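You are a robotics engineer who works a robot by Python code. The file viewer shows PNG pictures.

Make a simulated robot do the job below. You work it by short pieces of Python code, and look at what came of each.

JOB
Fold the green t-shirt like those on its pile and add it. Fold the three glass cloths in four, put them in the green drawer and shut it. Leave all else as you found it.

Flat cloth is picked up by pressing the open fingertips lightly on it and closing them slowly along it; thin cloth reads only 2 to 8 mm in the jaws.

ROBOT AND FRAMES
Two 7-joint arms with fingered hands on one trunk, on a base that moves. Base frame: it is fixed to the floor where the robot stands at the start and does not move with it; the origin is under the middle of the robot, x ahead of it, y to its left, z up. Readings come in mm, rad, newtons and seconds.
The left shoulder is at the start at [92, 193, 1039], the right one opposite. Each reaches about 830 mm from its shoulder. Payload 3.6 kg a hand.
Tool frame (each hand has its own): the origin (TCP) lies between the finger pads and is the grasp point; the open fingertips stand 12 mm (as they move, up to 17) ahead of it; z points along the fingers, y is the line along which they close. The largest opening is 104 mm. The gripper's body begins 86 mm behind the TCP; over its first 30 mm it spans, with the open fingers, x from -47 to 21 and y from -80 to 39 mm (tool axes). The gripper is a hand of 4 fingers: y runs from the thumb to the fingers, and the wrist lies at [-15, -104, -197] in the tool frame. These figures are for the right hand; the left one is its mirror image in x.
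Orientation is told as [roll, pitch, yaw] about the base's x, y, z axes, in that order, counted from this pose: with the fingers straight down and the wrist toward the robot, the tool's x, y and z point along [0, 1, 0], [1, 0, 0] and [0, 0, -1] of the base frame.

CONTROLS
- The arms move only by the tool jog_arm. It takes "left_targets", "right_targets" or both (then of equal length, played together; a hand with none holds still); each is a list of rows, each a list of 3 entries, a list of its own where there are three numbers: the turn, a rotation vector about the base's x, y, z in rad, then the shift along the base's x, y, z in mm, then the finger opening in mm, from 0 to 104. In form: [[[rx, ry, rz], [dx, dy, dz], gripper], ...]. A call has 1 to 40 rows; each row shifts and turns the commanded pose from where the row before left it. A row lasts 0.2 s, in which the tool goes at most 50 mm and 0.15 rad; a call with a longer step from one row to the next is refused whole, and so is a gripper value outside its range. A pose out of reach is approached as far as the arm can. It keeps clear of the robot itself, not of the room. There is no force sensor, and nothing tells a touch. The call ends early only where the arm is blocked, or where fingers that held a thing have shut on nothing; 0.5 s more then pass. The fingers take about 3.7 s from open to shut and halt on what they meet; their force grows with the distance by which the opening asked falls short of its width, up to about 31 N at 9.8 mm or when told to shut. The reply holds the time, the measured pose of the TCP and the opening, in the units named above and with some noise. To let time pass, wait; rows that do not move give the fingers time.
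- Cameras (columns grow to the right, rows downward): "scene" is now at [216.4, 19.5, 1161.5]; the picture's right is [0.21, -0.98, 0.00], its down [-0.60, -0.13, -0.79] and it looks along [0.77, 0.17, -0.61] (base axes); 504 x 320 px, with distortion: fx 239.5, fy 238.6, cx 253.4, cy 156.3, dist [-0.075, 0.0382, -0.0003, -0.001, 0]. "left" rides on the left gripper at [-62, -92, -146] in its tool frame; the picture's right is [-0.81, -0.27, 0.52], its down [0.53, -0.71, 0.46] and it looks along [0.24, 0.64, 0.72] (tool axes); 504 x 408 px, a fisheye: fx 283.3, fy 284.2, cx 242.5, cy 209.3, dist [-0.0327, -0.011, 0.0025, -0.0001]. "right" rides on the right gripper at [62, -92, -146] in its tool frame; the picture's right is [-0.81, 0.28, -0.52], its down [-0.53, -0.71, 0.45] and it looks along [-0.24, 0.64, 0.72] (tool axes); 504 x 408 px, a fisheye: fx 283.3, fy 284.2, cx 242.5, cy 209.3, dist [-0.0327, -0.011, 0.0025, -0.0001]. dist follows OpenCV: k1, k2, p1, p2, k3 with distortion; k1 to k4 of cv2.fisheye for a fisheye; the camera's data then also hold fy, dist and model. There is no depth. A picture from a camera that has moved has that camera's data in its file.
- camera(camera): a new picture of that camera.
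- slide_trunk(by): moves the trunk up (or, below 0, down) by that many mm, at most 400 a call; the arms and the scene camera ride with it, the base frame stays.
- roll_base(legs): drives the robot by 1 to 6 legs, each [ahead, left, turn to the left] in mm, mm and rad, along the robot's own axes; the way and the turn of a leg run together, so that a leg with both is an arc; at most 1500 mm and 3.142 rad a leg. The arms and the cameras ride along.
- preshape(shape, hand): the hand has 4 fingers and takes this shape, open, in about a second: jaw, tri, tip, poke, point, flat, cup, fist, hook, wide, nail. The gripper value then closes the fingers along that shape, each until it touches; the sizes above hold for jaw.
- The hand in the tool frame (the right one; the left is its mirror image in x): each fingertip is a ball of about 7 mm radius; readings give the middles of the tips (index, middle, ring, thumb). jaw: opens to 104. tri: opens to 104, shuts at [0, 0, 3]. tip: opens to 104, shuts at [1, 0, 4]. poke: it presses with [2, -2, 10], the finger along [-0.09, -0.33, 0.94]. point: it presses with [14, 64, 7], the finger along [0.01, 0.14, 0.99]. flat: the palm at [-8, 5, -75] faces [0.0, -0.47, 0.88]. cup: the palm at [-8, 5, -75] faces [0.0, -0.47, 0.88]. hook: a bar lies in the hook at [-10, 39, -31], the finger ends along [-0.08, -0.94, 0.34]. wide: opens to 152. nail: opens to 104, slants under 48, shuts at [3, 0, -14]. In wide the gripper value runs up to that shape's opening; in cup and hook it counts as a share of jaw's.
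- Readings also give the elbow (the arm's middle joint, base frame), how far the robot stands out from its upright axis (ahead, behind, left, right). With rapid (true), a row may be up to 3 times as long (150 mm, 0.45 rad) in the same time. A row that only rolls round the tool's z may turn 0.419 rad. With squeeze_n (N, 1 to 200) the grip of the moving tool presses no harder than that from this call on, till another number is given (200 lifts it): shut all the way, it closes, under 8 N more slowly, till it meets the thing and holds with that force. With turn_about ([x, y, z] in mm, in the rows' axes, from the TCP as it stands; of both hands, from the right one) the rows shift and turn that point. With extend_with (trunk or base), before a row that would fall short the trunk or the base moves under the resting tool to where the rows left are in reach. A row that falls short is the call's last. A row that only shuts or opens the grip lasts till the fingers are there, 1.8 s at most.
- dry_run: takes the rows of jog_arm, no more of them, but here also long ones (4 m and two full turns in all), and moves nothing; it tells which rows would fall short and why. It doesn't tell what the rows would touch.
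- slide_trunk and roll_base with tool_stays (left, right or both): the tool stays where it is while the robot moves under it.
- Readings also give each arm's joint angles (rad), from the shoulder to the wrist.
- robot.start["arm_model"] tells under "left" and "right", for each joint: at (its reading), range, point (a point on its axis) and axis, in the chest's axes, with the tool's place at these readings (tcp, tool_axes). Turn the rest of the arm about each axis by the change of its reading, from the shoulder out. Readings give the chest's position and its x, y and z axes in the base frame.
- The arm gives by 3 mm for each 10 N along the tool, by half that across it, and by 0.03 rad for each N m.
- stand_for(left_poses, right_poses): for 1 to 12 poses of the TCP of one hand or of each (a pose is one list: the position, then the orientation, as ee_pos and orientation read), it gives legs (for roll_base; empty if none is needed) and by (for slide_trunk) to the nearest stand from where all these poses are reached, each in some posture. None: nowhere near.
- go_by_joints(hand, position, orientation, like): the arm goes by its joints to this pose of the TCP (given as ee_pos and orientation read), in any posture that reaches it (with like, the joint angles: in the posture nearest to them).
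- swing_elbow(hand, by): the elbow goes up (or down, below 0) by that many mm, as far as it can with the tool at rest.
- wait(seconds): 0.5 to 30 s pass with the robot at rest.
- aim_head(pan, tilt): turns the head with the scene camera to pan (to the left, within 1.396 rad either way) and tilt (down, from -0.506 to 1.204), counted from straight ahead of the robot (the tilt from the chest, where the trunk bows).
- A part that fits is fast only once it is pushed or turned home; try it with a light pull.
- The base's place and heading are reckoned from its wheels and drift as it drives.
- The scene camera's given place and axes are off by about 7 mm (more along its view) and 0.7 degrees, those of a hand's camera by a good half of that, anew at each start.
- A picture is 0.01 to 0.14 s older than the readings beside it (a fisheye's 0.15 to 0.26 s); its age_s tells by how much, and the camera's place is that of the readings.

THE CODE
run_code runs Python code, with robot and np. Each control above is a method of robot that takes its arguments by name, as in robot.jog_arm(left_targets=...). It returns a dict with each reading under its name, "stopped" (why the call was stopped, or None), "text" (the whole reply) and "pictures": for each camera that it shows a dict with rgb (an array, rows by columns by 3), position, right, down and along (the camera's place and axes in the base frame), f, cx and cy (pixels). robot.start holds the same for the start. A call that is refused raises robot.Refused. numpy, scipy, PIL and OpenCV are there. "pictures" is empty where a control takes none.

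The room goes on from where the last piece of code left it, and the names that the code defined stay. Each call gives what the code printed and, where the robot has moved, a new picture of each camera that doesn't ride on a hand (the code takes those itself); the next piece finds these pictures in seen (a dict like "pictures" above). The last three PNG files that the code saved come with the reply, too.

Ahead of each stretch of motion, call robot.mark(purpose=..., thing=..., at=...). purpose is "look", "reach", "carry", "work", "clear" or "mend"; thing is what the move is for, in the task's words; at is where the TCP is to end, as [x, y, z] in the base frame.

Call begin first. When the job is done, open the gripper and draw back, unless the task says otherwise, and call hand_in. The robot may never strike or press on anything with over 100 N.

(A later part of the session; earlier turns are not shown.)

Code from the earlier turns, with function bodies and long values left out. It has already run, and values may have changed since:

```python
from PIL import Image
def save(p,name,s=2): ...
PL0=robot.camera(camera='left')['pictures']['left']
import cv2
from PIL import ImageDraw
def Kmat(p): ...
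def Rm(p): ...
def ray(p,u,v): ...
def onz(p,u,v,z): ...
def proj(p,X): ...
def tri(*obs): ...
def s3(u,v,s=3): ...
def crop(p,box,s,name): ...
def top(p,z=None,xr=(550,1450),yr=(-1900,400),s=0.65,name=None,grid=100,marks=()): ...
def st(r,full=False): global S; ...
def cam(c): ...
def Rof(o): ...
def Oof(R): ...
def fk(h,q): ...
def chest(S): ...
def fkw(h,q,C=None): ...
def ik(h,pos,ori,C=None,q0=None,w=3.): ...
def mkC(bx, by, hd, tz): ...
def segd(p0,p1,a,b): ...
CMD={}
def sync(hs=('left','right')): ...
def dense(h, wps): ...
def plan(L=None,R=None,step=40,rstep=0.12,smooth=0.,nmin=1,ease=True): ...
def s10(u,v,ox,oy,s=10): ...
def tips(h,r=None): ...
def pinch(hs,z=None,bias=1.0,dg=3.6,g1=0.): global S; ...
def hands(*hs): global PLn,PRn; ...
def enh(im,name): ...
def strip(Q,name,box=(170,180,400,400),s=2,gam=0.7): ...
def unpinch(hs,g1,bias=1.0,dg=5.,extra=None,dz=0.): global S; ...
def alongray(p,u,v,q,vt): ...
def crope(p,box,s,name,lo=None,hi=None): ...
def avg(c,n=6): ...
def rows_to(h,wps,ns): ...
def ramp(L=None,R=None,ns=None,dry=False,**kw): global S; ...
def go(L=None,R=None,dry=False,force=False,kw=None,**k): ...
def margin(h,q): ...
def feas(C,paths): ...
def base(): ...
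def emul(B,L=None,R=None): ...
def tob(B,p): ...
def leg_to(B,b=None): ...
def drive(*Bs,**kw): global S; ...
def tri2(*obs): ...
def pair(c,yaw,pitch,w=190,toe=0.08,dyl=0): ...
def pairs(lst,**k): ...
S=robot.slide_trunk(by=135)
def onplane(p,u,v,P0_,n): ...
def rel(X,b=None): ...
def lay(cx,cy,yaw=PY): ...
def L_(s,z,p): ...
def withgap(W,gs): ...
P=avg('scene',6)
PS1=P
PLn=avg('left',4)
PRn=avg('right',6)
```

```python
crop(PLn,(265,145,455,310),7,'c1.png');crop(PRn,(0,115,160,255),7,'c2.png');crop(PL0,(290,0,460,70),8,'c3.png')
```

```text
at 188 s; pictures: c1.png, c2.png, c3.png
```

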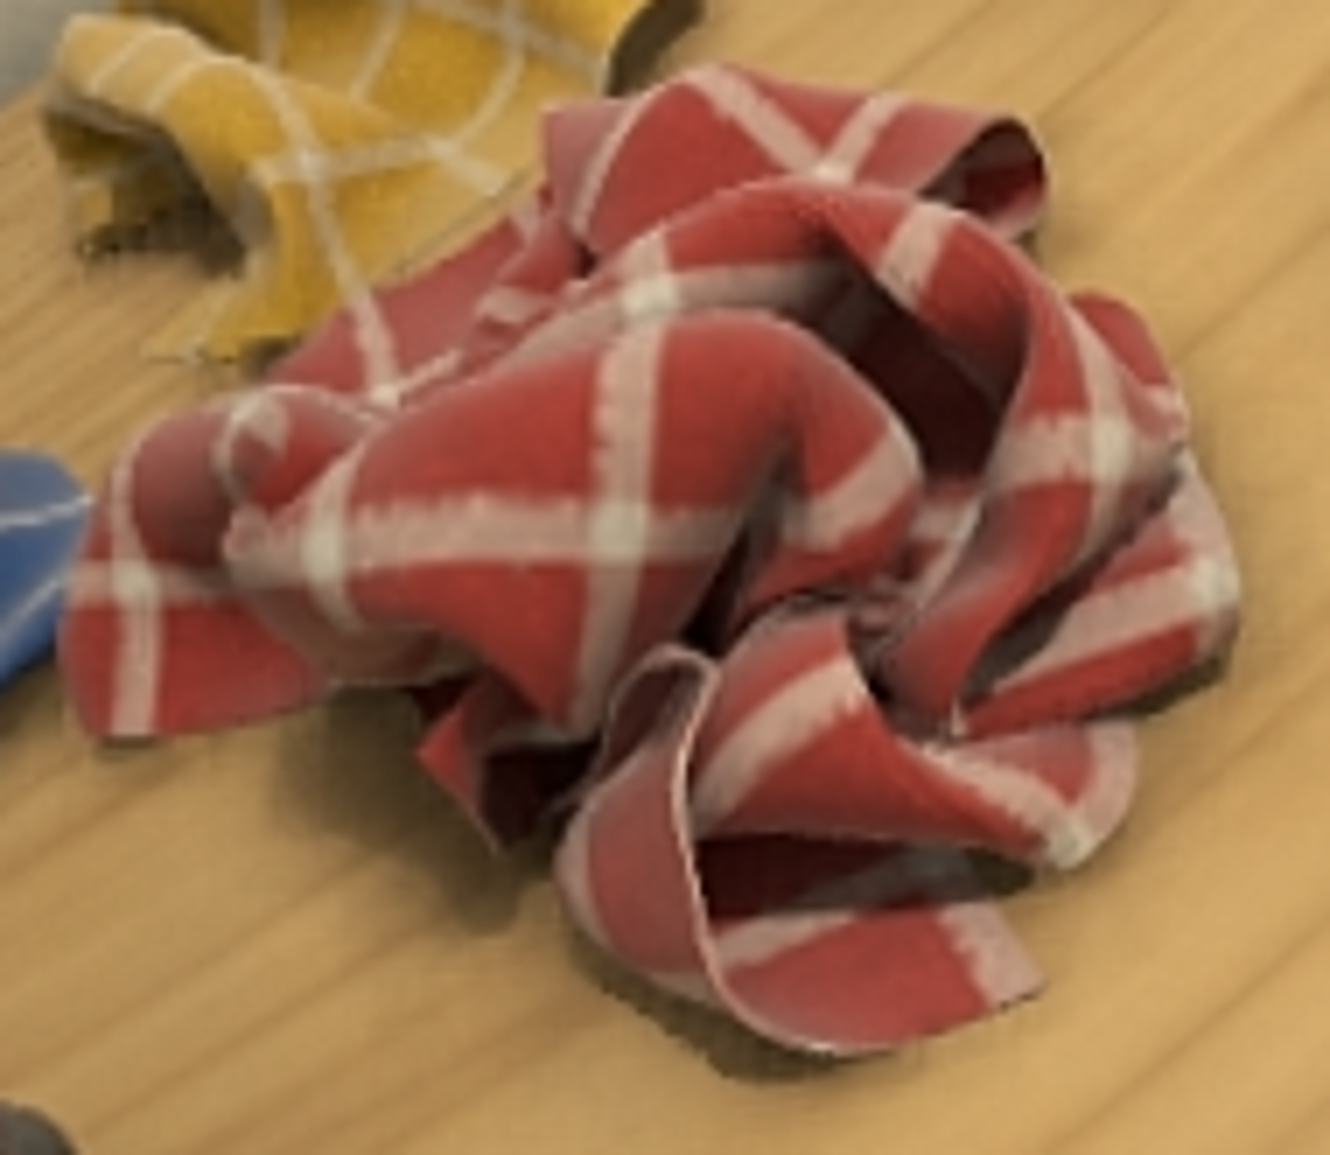

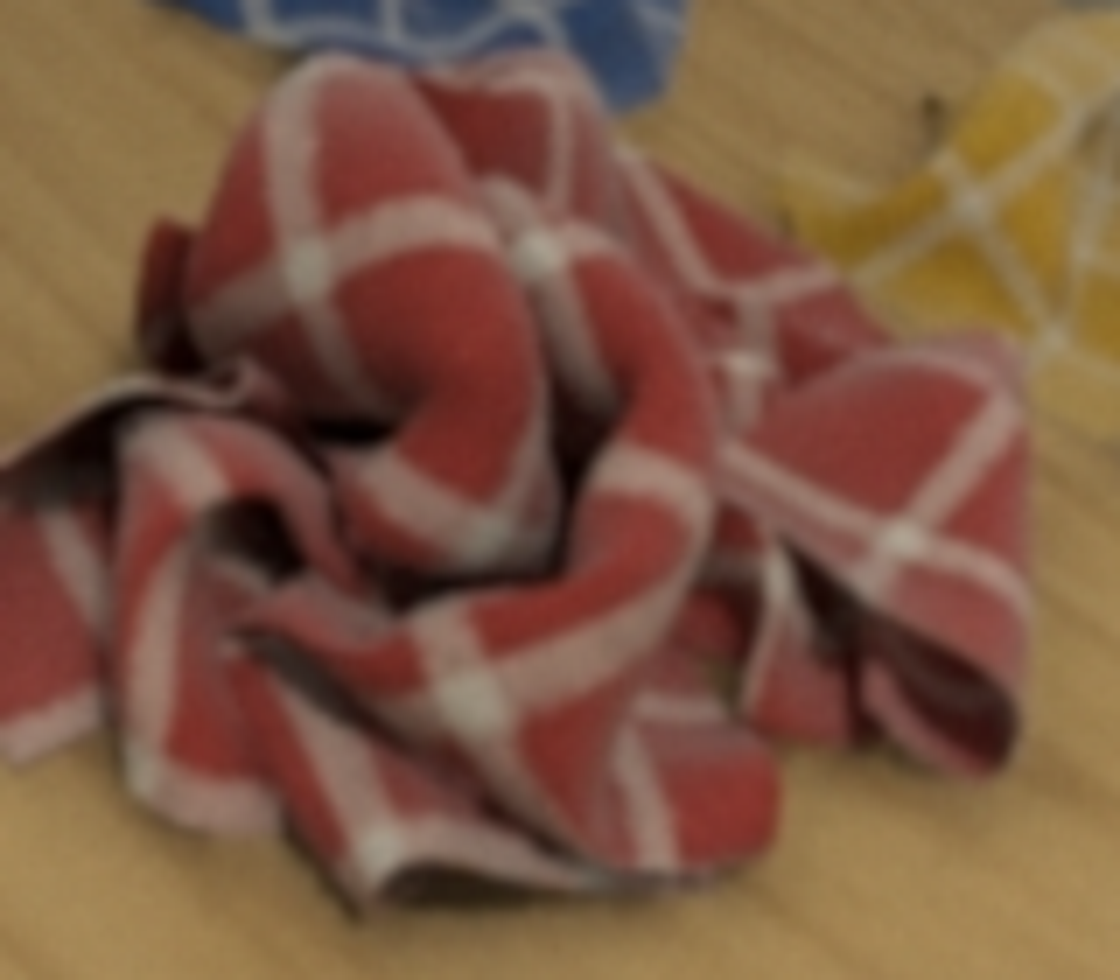

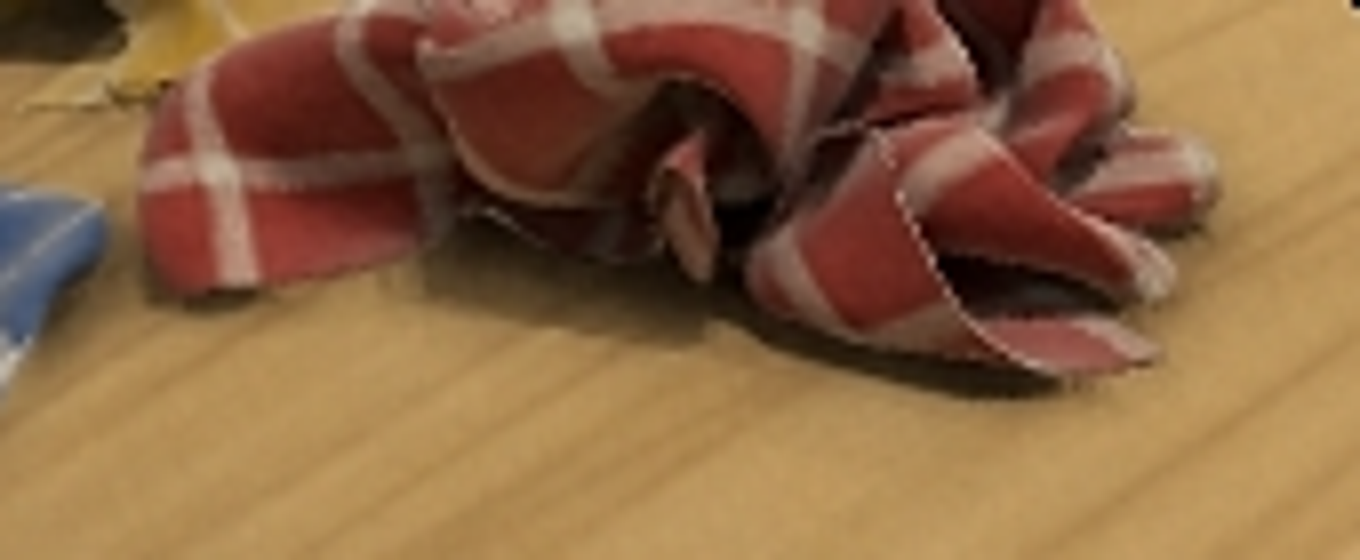

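```python
cl=lambda u,v:s10(u,v,265,145,7)
cr=lambda u,v:s10(u,v,0,115,7)
cs=lambda u,v:s10(u,v,155,90,8)
print('corner',tri((PLn,*cl(1045,985)),(PS1,*cs(770,1170)),(PRn,*cr(5,765))),tri((PLn,*cl(1045,985)),(PRn,*cr(5,765))),onz(PLn,*cl(1045,985),801).round())
def epi(p,uv,q,zs):
    return [(z,onz(p,*uv,z).round(),(proj(q,onz(p,*uv,z))[0]).round(1)) for z in zs]
im=Image.fromarray(PS1['rgb']).crop((225,200,290,245)).resize((65*18,45*18),Image.BICUBIC);d=ImageDraw.Draw(im)
for k,uv in enumerate([(1045,985),(900,1045),(790,1043),(715,975),(685,800),(715,675)]):
    for z in (800,810,820,830,840,850,860):
        X=onz(PLn,*cl(*uv),z);u,v=proj(PS1,X)[0];u=(u+.5-225)*18;v=(v+.5-200)*18
        d.ellipse([u-3,v-3,u+3,v+3],fill=(0,255,255));d.text((u+4,v-4),f'{k}:{z}',fill=(0,0,0))
im.save('c1.png')
```

```text
corner (array([ 721. , -135.4,  800.3]), [1.5, 2.6, 2.2]) (array([ 718.3, -136.6,  802. ]), [0.9, 0.9]) [ 720. -137.  801.]
at 188 s; pictures: c1.png
```

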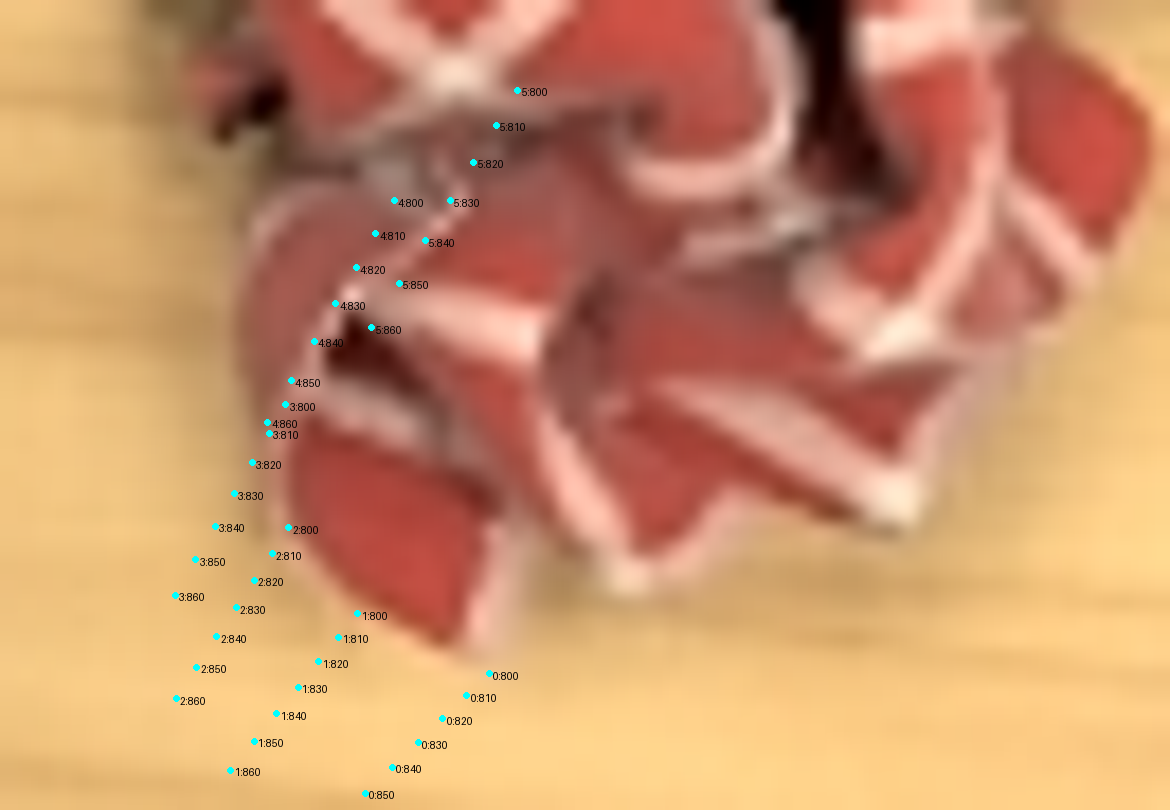

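```python
robot.mark(purpose='reach',thing='red glass cloth, corner',at=[735,-118,811])
go(L=[([705,20,935],),([715,75,940],[0,-0.35,-0.5],60)],R=[([730,-220,925],[0,-0.25,0.8],36),([736,-106,880],[0,-0.02,1.5],36)],smooth=1)
print(tips('right'));st(S)
PLn=avg('left',3);PRn=avg('right',4);save(PLn,'left.png',2);save(PRn,'right.png',2)
top(PRn,name='t0.png',xr=(680,820),yr=(-190,-40),s=6,grid=20,z=801,marks=tips('right'));
```

```text
t 190.6 rows 13 err {'left': [-0.1, 0.5, -0.3], 'right': [0.5, 0.2, -0.4]} gaps 57.5 36.8
[[ 732.   -80.4  875.8]
 [ 750.3  -81.8  875.5]
 [ 766.6  -80.8  879.6]
 [ 735.7 -132.1  875.4]]
t 190.6 stopped None
left [714.9, 75.5, 939.7] [0.003, -0.351, -0.503] gap 57.5 q [0.089, 1.417, -0.607, 2.107, 0.192, -0.138, 0.899] elb [360.0, 292.0, 1236.0]
right [736.5, -105.8, 879.6] [0.0, -0.014, 1.504] gap 36.8 q [1.812, 0.138, -2.475, 1.665, 0.283, -0.056, 1.346] elb [719.0, -394.0, 1300.0]
base [370.4, -208.7, 0.096] out [440.0, 260.0, 570.0, 280.0] chest [368.2, -207.8, 1305.8] [0.9808, 0.0904, -0.1726] trunk [-524.0, 12.0]
at 191 s; pictures: scene, left.png, right.png, t0.png
```

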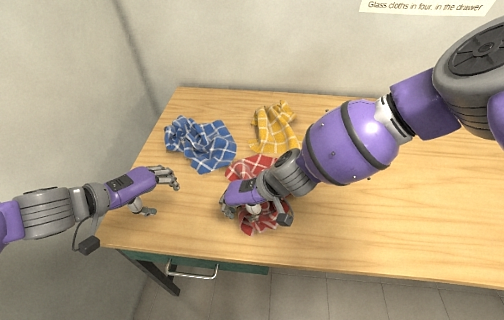

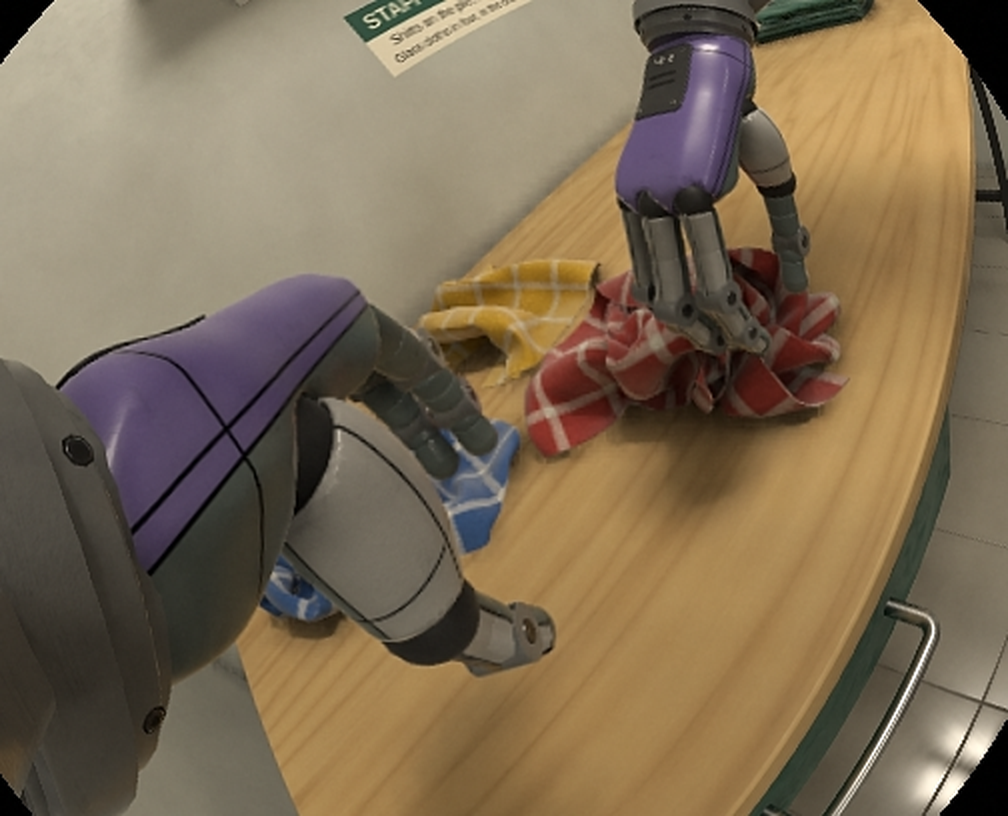

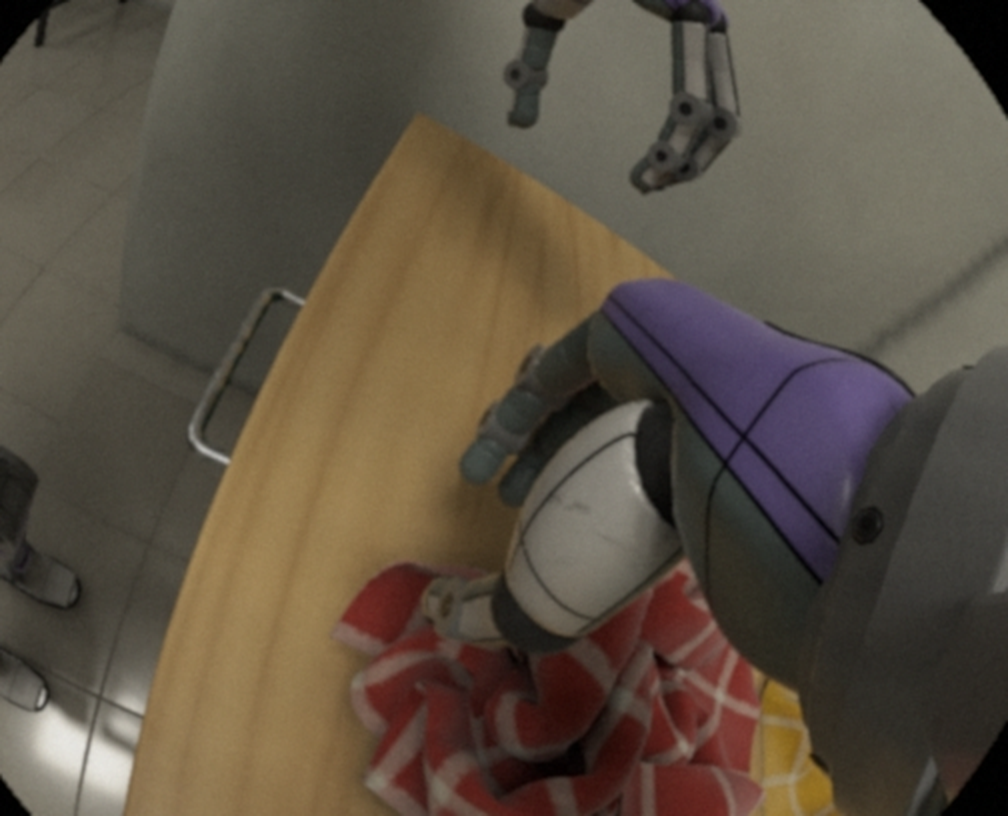

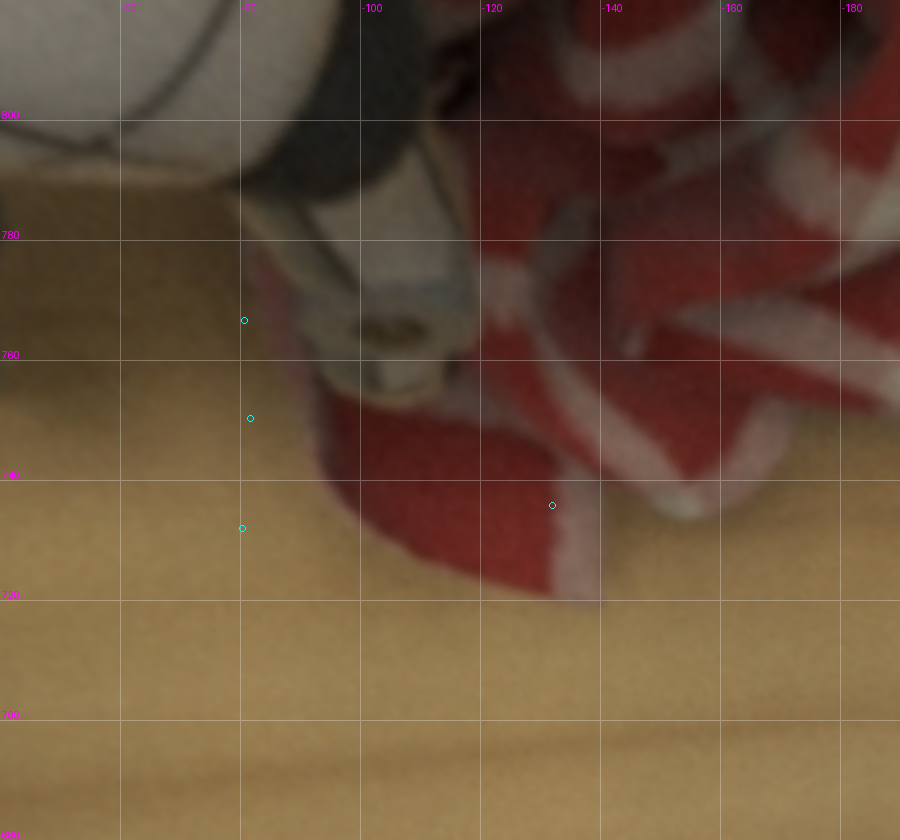

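```python
go(R=[([738,-104,830],[0,-0.04,1.5]),([738,-104,810.5],)],step=18)
print(tips('right'))
pinch('right',bias=-1)
print(S['right_fingertips'])
Q=[cam('left')]
robot.mark(purpose='work',thing='red glass cloth, lifted by its corner',at=[850,-700,1350])
go(R=[(CMD['right'][0]+[0,0,70],)],step=20)
print(S['right_fingertips'])
Q.append(cam('left'));strip(Q,'left.png',box=(260,80,480,260),s=3);hands('right')
```

```text
t 192.2 rows 5 err {'right': [0.8, 0.4, 2.7]} gaps 57.5 37.5
[[ 734.3  -78.1  809.8]
 [ 752.7  -79.6  809.6]
 [ 769.   -78.6  813.7]
 [ 737.  -129.4  810.3]]
t 194.9 None [('right', 9.0, [737.0, -119.6, 811.4])]
[[5.4, 10.1, 3.5], [-10.4, 9.5, 2.9], [-28.4, 5.9, 0.5], [1.1, -3.0, -0.1]]
t 196.3 rows 5 err {'right': [1.3, 0.5, 0.4]} gaps 57.5 8.0
[[5.8, 10.9, 4.1], [-11.3, 10.2, 3.6], [-28.0, 4.6, 0.0], [1.1, -3.0, -0.1]]
at 197 s; pictures: scene, left.png, right.png
```

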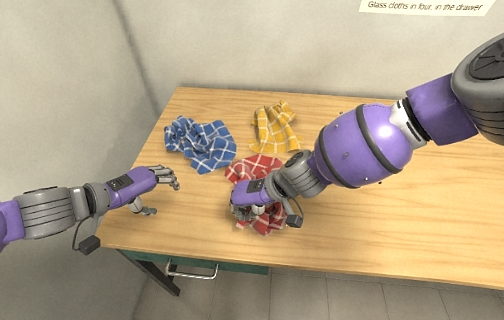

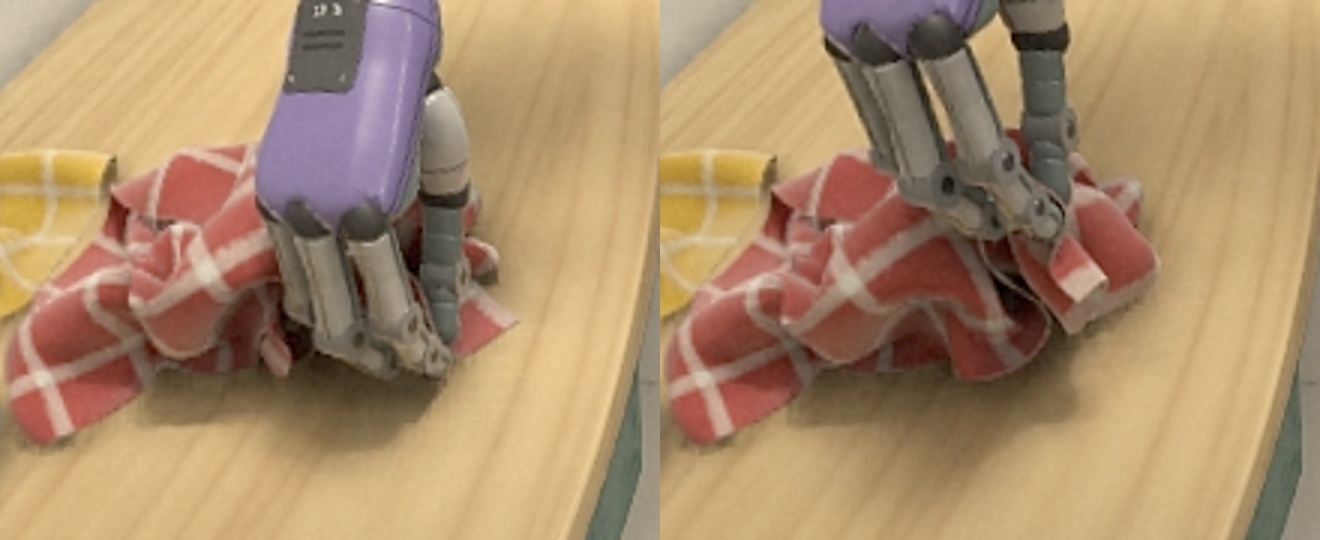

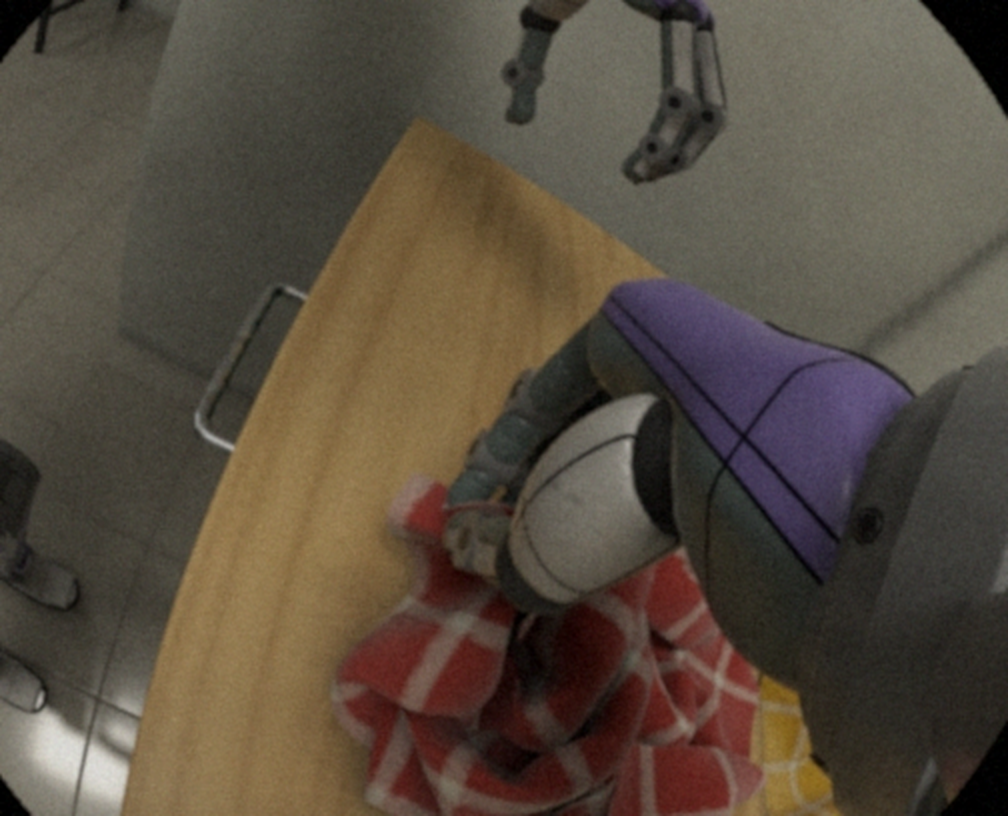

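```python
b=base()
Rw=[([790,-150,1000],[0.1,-0.2,1.2]),([830,-200,1180],[0.6,-0.3,0.6]),(tob(b,[480,-60,1400]),[1.25,-0.2,b[2]+0.2])]
Lw=[([715,75,945],),([720,70,960],),(tob(b,[380,260,980]),[0,-0.5,b[2]-0.4])]
go(L=Lw,R=Rw,dry=True,smooth=1)
```

```text
rows 16 every row is in reach
left fingertips at the last pose, as now bent (base frame): [[756.0, 70.0, 994.0], [761.0, 87.0, 994.0], [764.0, 103.0, 998.0], [694.0, 96.0, 959.0]]
right fingertips at the last pose, as now bent (base frame): [[863.0, -214.0, 1407.0], [867.0, -219.0, 1391.0], [867.0, -228.0, 1375.0], [852.0, -222.0, 1401.0]]
at 197 s; pictures: scene
```

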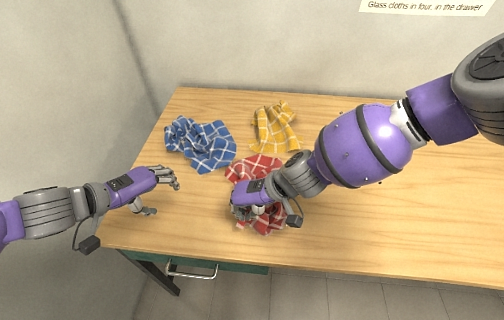

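```python
go(R=Rw,smooth=1.5,step=35)
st(S)
hands('left')
```

```text
t 200.4 rows 17 err {'right': [0.5, -0.3, 0.1]} gaps 57.5 4.8
t 200.4 stopped None
left [715.5, 75.0, 940.2] [0.003, -0.353, -0.503] gap 57.5 q [0.094, 1.417, -0.611, 2.107, 0.195, -0.14, 0.897] elb [361.0, 292.0, 1236.0]
right [854.4, -222.7, 1400.1] [1.25, -0.197, 0.299] gap 4.8 q [2.676, 0.866, -2.438, 1.798, 0.593, 0.445, 2.651] elb [573.0, -609.0, 1463.0]
base [370.4, -208.7, 0.096] out [540.0, 260.0, 570.0, 500.0] chest [368.2, -207.9, 1305.7] [0.9808, 0.0904, -0.1728] trunk [-524.0, 12.0]
at 201 s; pictures: scene, left.png
```

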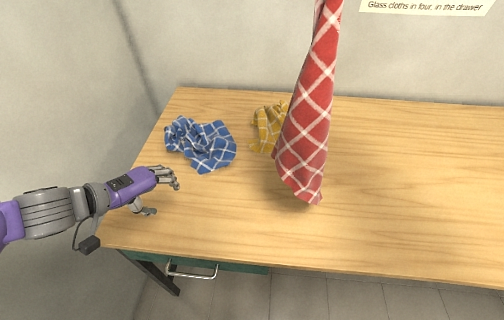

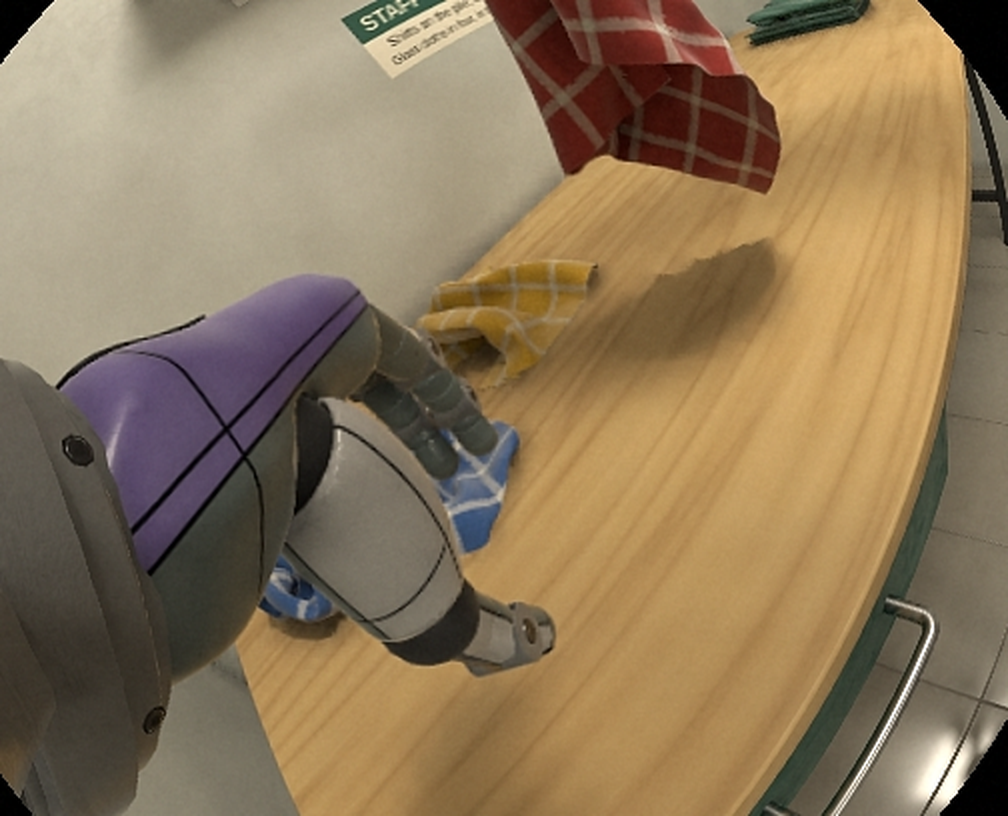

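```python
drive([400,-700,0.085])
robot.aim_head(pan=-0.05,tilt=0.55)
P=avg('scene',4);crop(P,(170,0,350,320),4,'s1.png');PLn=avg('left',2);save(PLn,'left.png')
```

```text
t 210.1 stopped None base [407.9, -694.9, 0.085] [751.0, -412.4, 940.0] [888.8, -710.2, 1399.8] gaps 57.5 4.8
at 212 s; pictures: scene, s1.png, left.png
```

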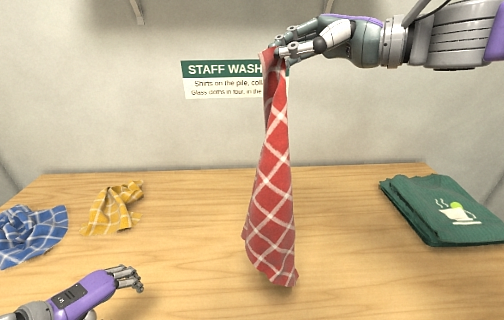

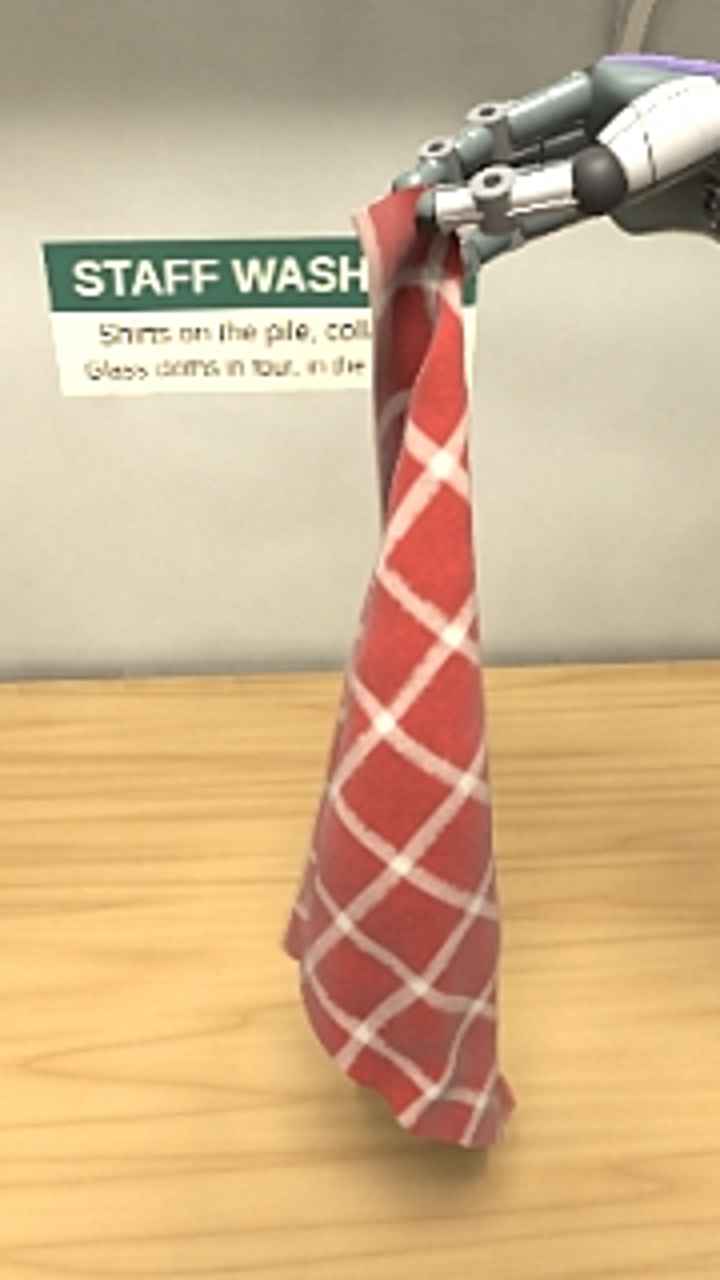

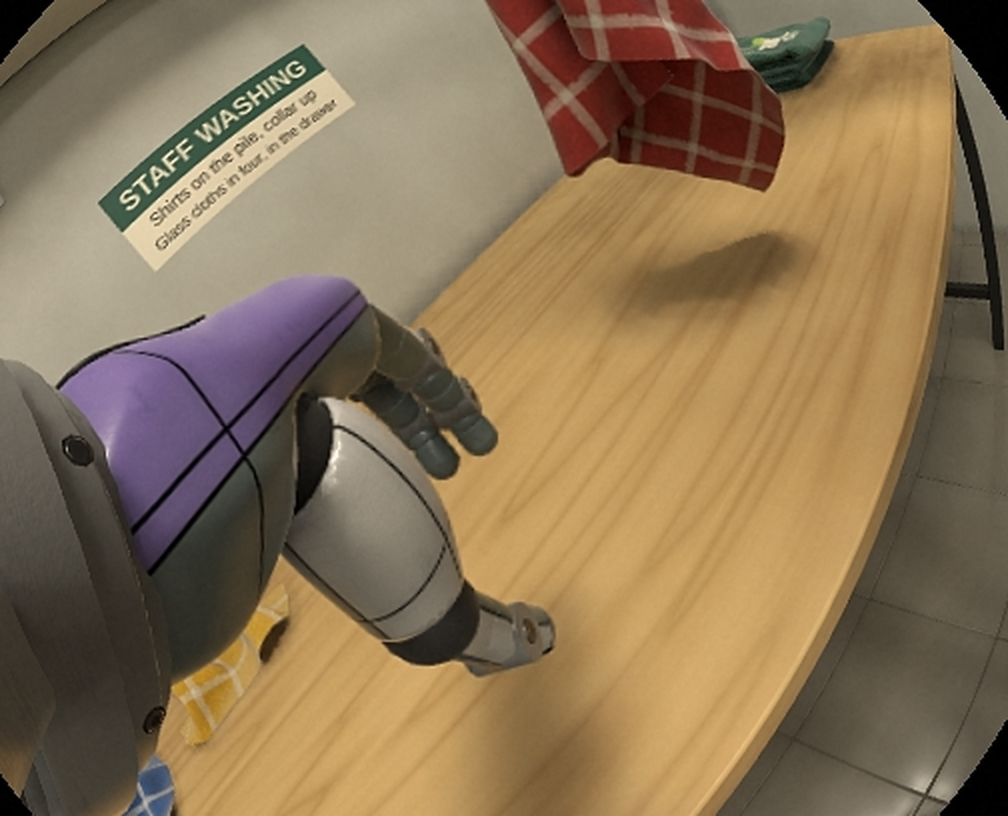

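```python
robot.mark(purpose='reach',thing='red glass cloth, second corner',at=[880,-660,1000])
go(L=[([850,-470,1010],[-1.25,-0.1,0.0],50)],step=35)
st(S)
PLn=avg('left',3);save(PLn,'left.png');P=avg('scene',4)
```

```text
t 215.4 rows 12 err {'left': [0.3, 0.6, 0.3]} gaps 49.5 4.8
t 215.4 stopped None
left [850.3, -469.4, 1010.3] [-1.25, -0.103, -0.002] gap 49.5 q [1.548, 1.08, -2.173, 1.515, 0.744, 0.717, 1.806] elb [544.0, -223.0, 1252.0]
right [888.6, -710.4, 1399.9] [1.25, -0.199, 0.295] gap 4.8 q [2.681, 0.866, -2.438, 1.799, 0.593, 0.443, 2.651] elb [605.0, -1096.0, 1462.0]
base [407.9, -695.0, 0.085] out [540.0, 260.0, 530.0, 500.0] chest [403.1, -693.8, 1305.0] [0.9806, 0.0858, -0.1763] trunk [-524.0, 12.0]
at 215 s; pictures: scene, left.png
```

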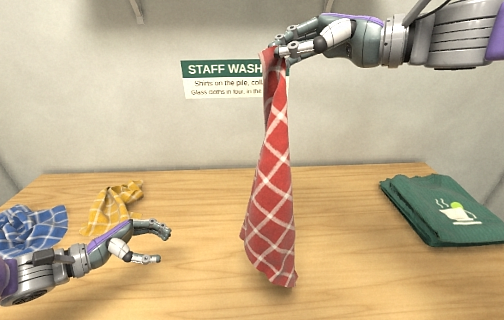

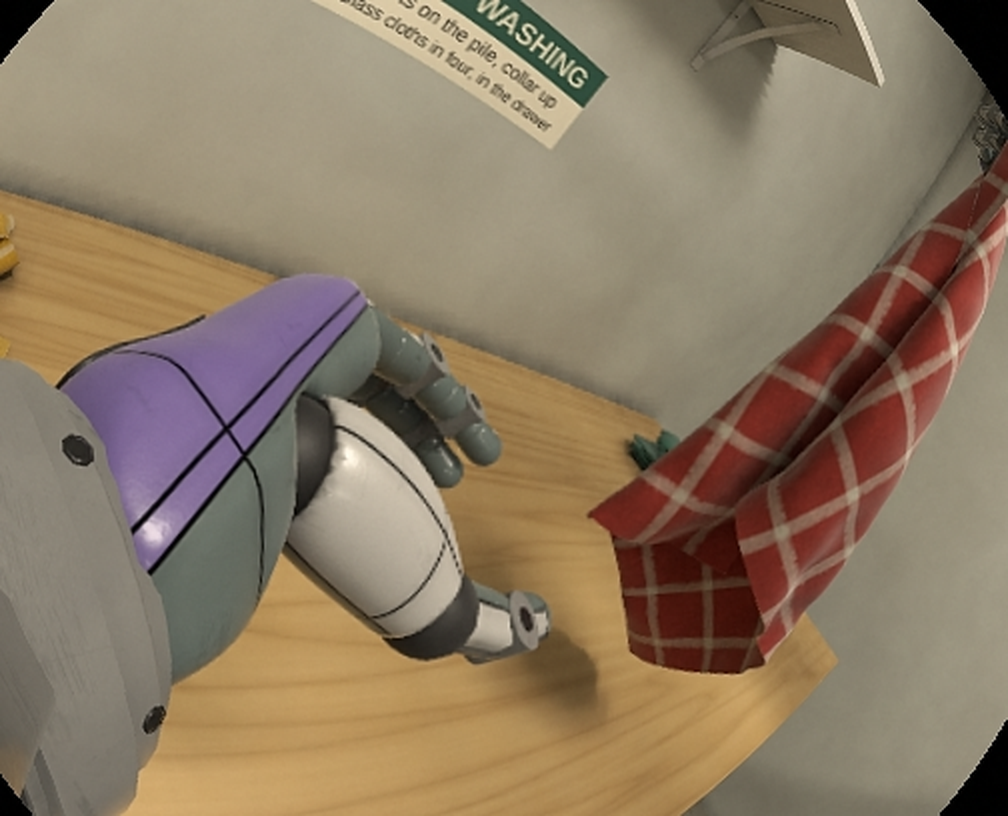

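```python
def virt(p,target,f=900,size=(900,1100),name=None,gam=0.8,marks=()):
    o=np.array(p['position'],float);a=np.array(target,float)-o;a/=np.linalg.norm(a)
    r=np.cross(a,[0,0,1.]);r/=np.linalg.norm(r);d=np.cross(a,r)
    W,H=size;U,V=np.meshgrid(np.arange(W)-W/2,np.arange(H)-H/2)
    X=o+500*(a+U[...,None]/f*r+V[...,None]/f*d)
    uv=np.clip(proj(p,X.reshape(-1,3)),-1000,3000).astype(np.float32)
    im=cv2.remap(p['rgb'],uv[:,0].reshape(H,W),uv[:,1].reshape(H,W),cv2.INTER_CUBIC)
    im=np.clip((im/255.)**gam*265,0,255).astype(np.uint8)
    q=dict(rgb=im,position=o,right=r,down=d,along=a,f=f,fy=f,cx=W/2,cy=H/2,dist=np.zeros(5),model='radial')
    if name:
        I=Image.fromarray(im);dr=ImageDraw.Draw(I)
        for m in marks:
            u,v=proj(q,m)[0];dr.ellipse([u-4,v-4,u+4,v+4],outline=(0,255,255))
        I.save(name)
    return q
VL=virt(PLn,[890,-700,1080],f=1100,name='c1.png',size=(700,1200));VS=virt(P,[890,-700,1000],f=1700,size=(700,900),name='c2.png')
```

```text
at 215 s; pictures: c1.png, c2.png
```

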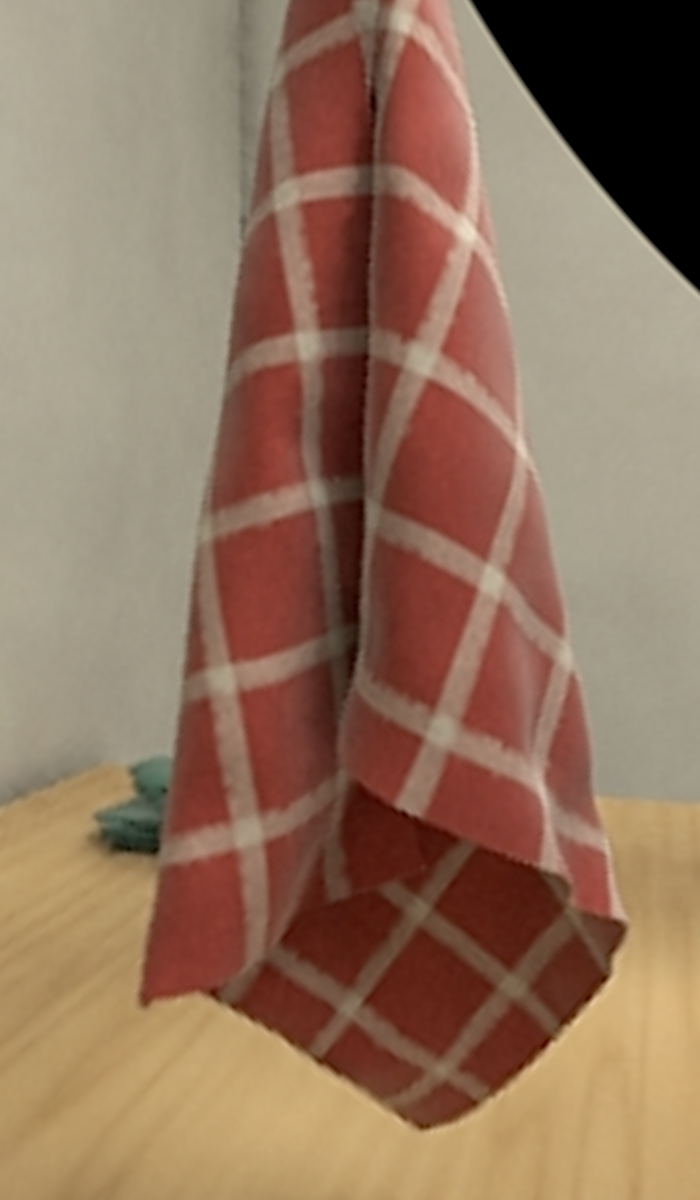

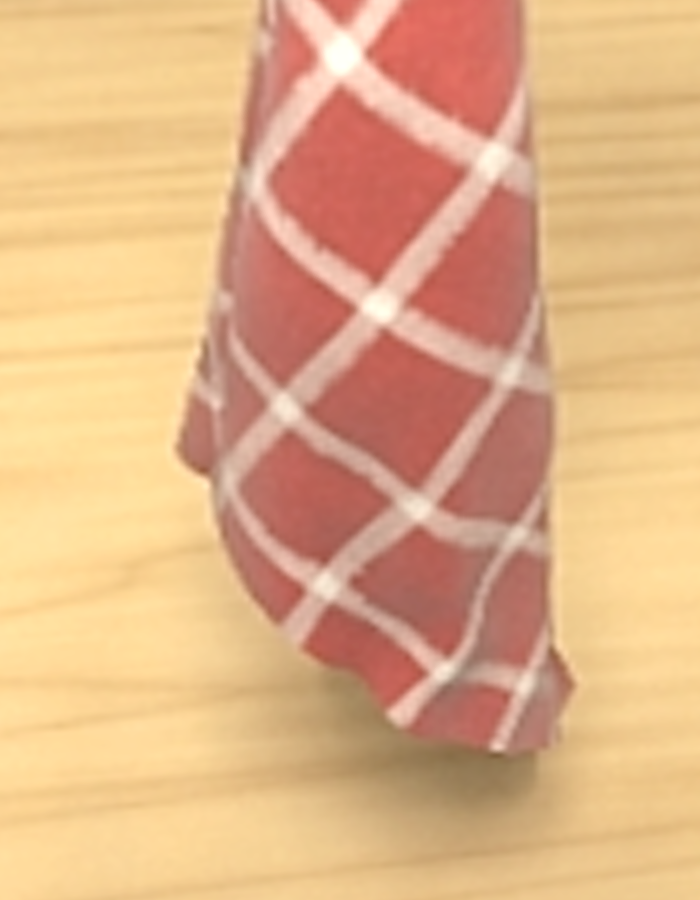

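```python
def show_epi(A,pts,B,name,rng=(150,700)):
    I=Image.fromarray(B['rgb']);dr=ImageDraw.Draw(I)
    for k,(u,v) in enumerate(pts):
        ts=np.arange(rng[0],rng[1],20);X=np.array(A['position'])+ts[:,None]*ray(A,u,v);uv=proj(B,X)
        dr.line([tuple(q) for q in uv],fill=(0,200,255))
        for t,q in zip(ts,uv):
            dr.ellipse([q[0]-2,q[1]-2,q[0]+2,q[1]+2],fill=(0,0,255))
            if t%40==rng[0]%40: dr.text((q[0]+3,q[1]),f'{k}:{t}',fill=(0,0,0))
    I.save(name)
show_epi(VL,[(343,768),(440,730),(490,585),(420,358),(410,810),(145,1003)],VS,'c2.png',rng=(260,500))
```

```text
at 215 s; pictures: c2.png
```

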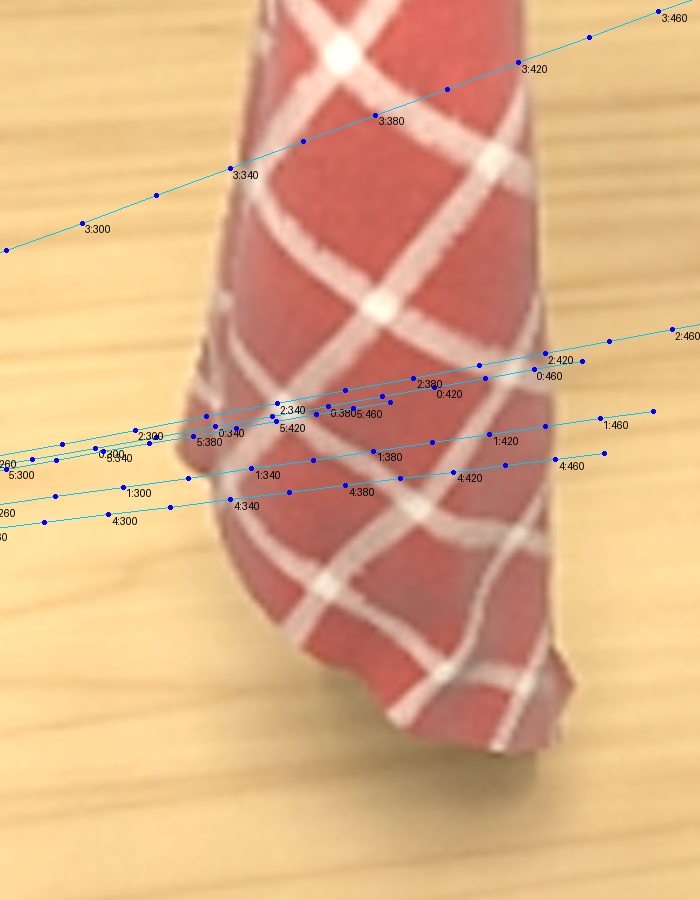

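```python
def at(A,u,v,t): return (np.array(A['position'])+t*ray(A,u,v)).round(1)
c1=tri((VL,440,730),(VS,228,485));c2=tri((VL,490,585),(VS,288,410));c3=tri((VL,420,358),(VS,257,190));c4=tri((VL,535,778),(VS,327,585));c5=tri((VL,565,658),(VS,418,510))
print(c1,c2,c3,c4,c5)
for t in(335,345,355,365): print(t,at(VL,343,768,t),at(VL,358,690,t),np.linalg.norm(at(VL,343,768,t)-c1[0]).round(),np.linalg.norm(at(VL,358,690,t)-c1[0]).round())
print('far flap fold end',at(VL,145,1003,372),'pitch',np.linalg.norm(c1[0]-c2[0]),np.linalg.norm(c1[0]-c4[0]))
```

```text
(array([ 843.9, -661.5, 1043.3]), [1.9, 1.9]) (array([ 834.7, -680.8, 1086.4]), [1.1, 1.1]) (array([ 853.6, -673.8, 1153.8]), [3.7, 3.7]) (array([ 820.8, -690.7, 1024.1]), [2.7, 2.7]) (array([ 818.2, -717. , 1060.6]), [1.0, 1.0])
335 [ 873.  -652.2 1032.6] [ 870.3 -657.8 1055.6] 32.0 29.0
345 [ 876.7 -661.2 1030.4] [ 874.  -667.  1054.1] 35.0 32.0
355 [ 880.4 -670.2 1028.3] [ 877.6 -676.2 1052.7] 40.0 38.0
365 [ 884.1 -679.3 1026.1] [ 881.2 -685.4 1051.2] 47.0 45.0
far flap fold end [ 933.5 -636.5  956.4] pitch 48.11174492782411 41.89140723346502
at 215 s; pictures: none, as the robot has not moved
```

```python
go(L=[([866,-600,1043],[-1.5,0,-0.6],40)],step=28,rstep=0.1)
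print(tips('left'))
PLn=avg('left',3);P=avg('scene',4)
VL=virt(PLn,[870,-660,1040],f=900,name='c1.png',size=(900,900),marks=tips('left'));VS=virt(P,[870,-660,1040],f=1700,size=(900,800),name='c2.png',marks=tips('left'))
```

```text
t 217.5 rows 8 err {'left': [-0.1, 0.0, 0.4]} gaps 40.5 4.8
[[ 885.9 -618.8 1049.1]
 [ 886.7 -617.9 1032.4]
 [ 889.9 -614.5 1017. ]
 [ 841.2 -586.5 1042.7]]
at 217 s; pictures: scene, c1.png, c2.png
```

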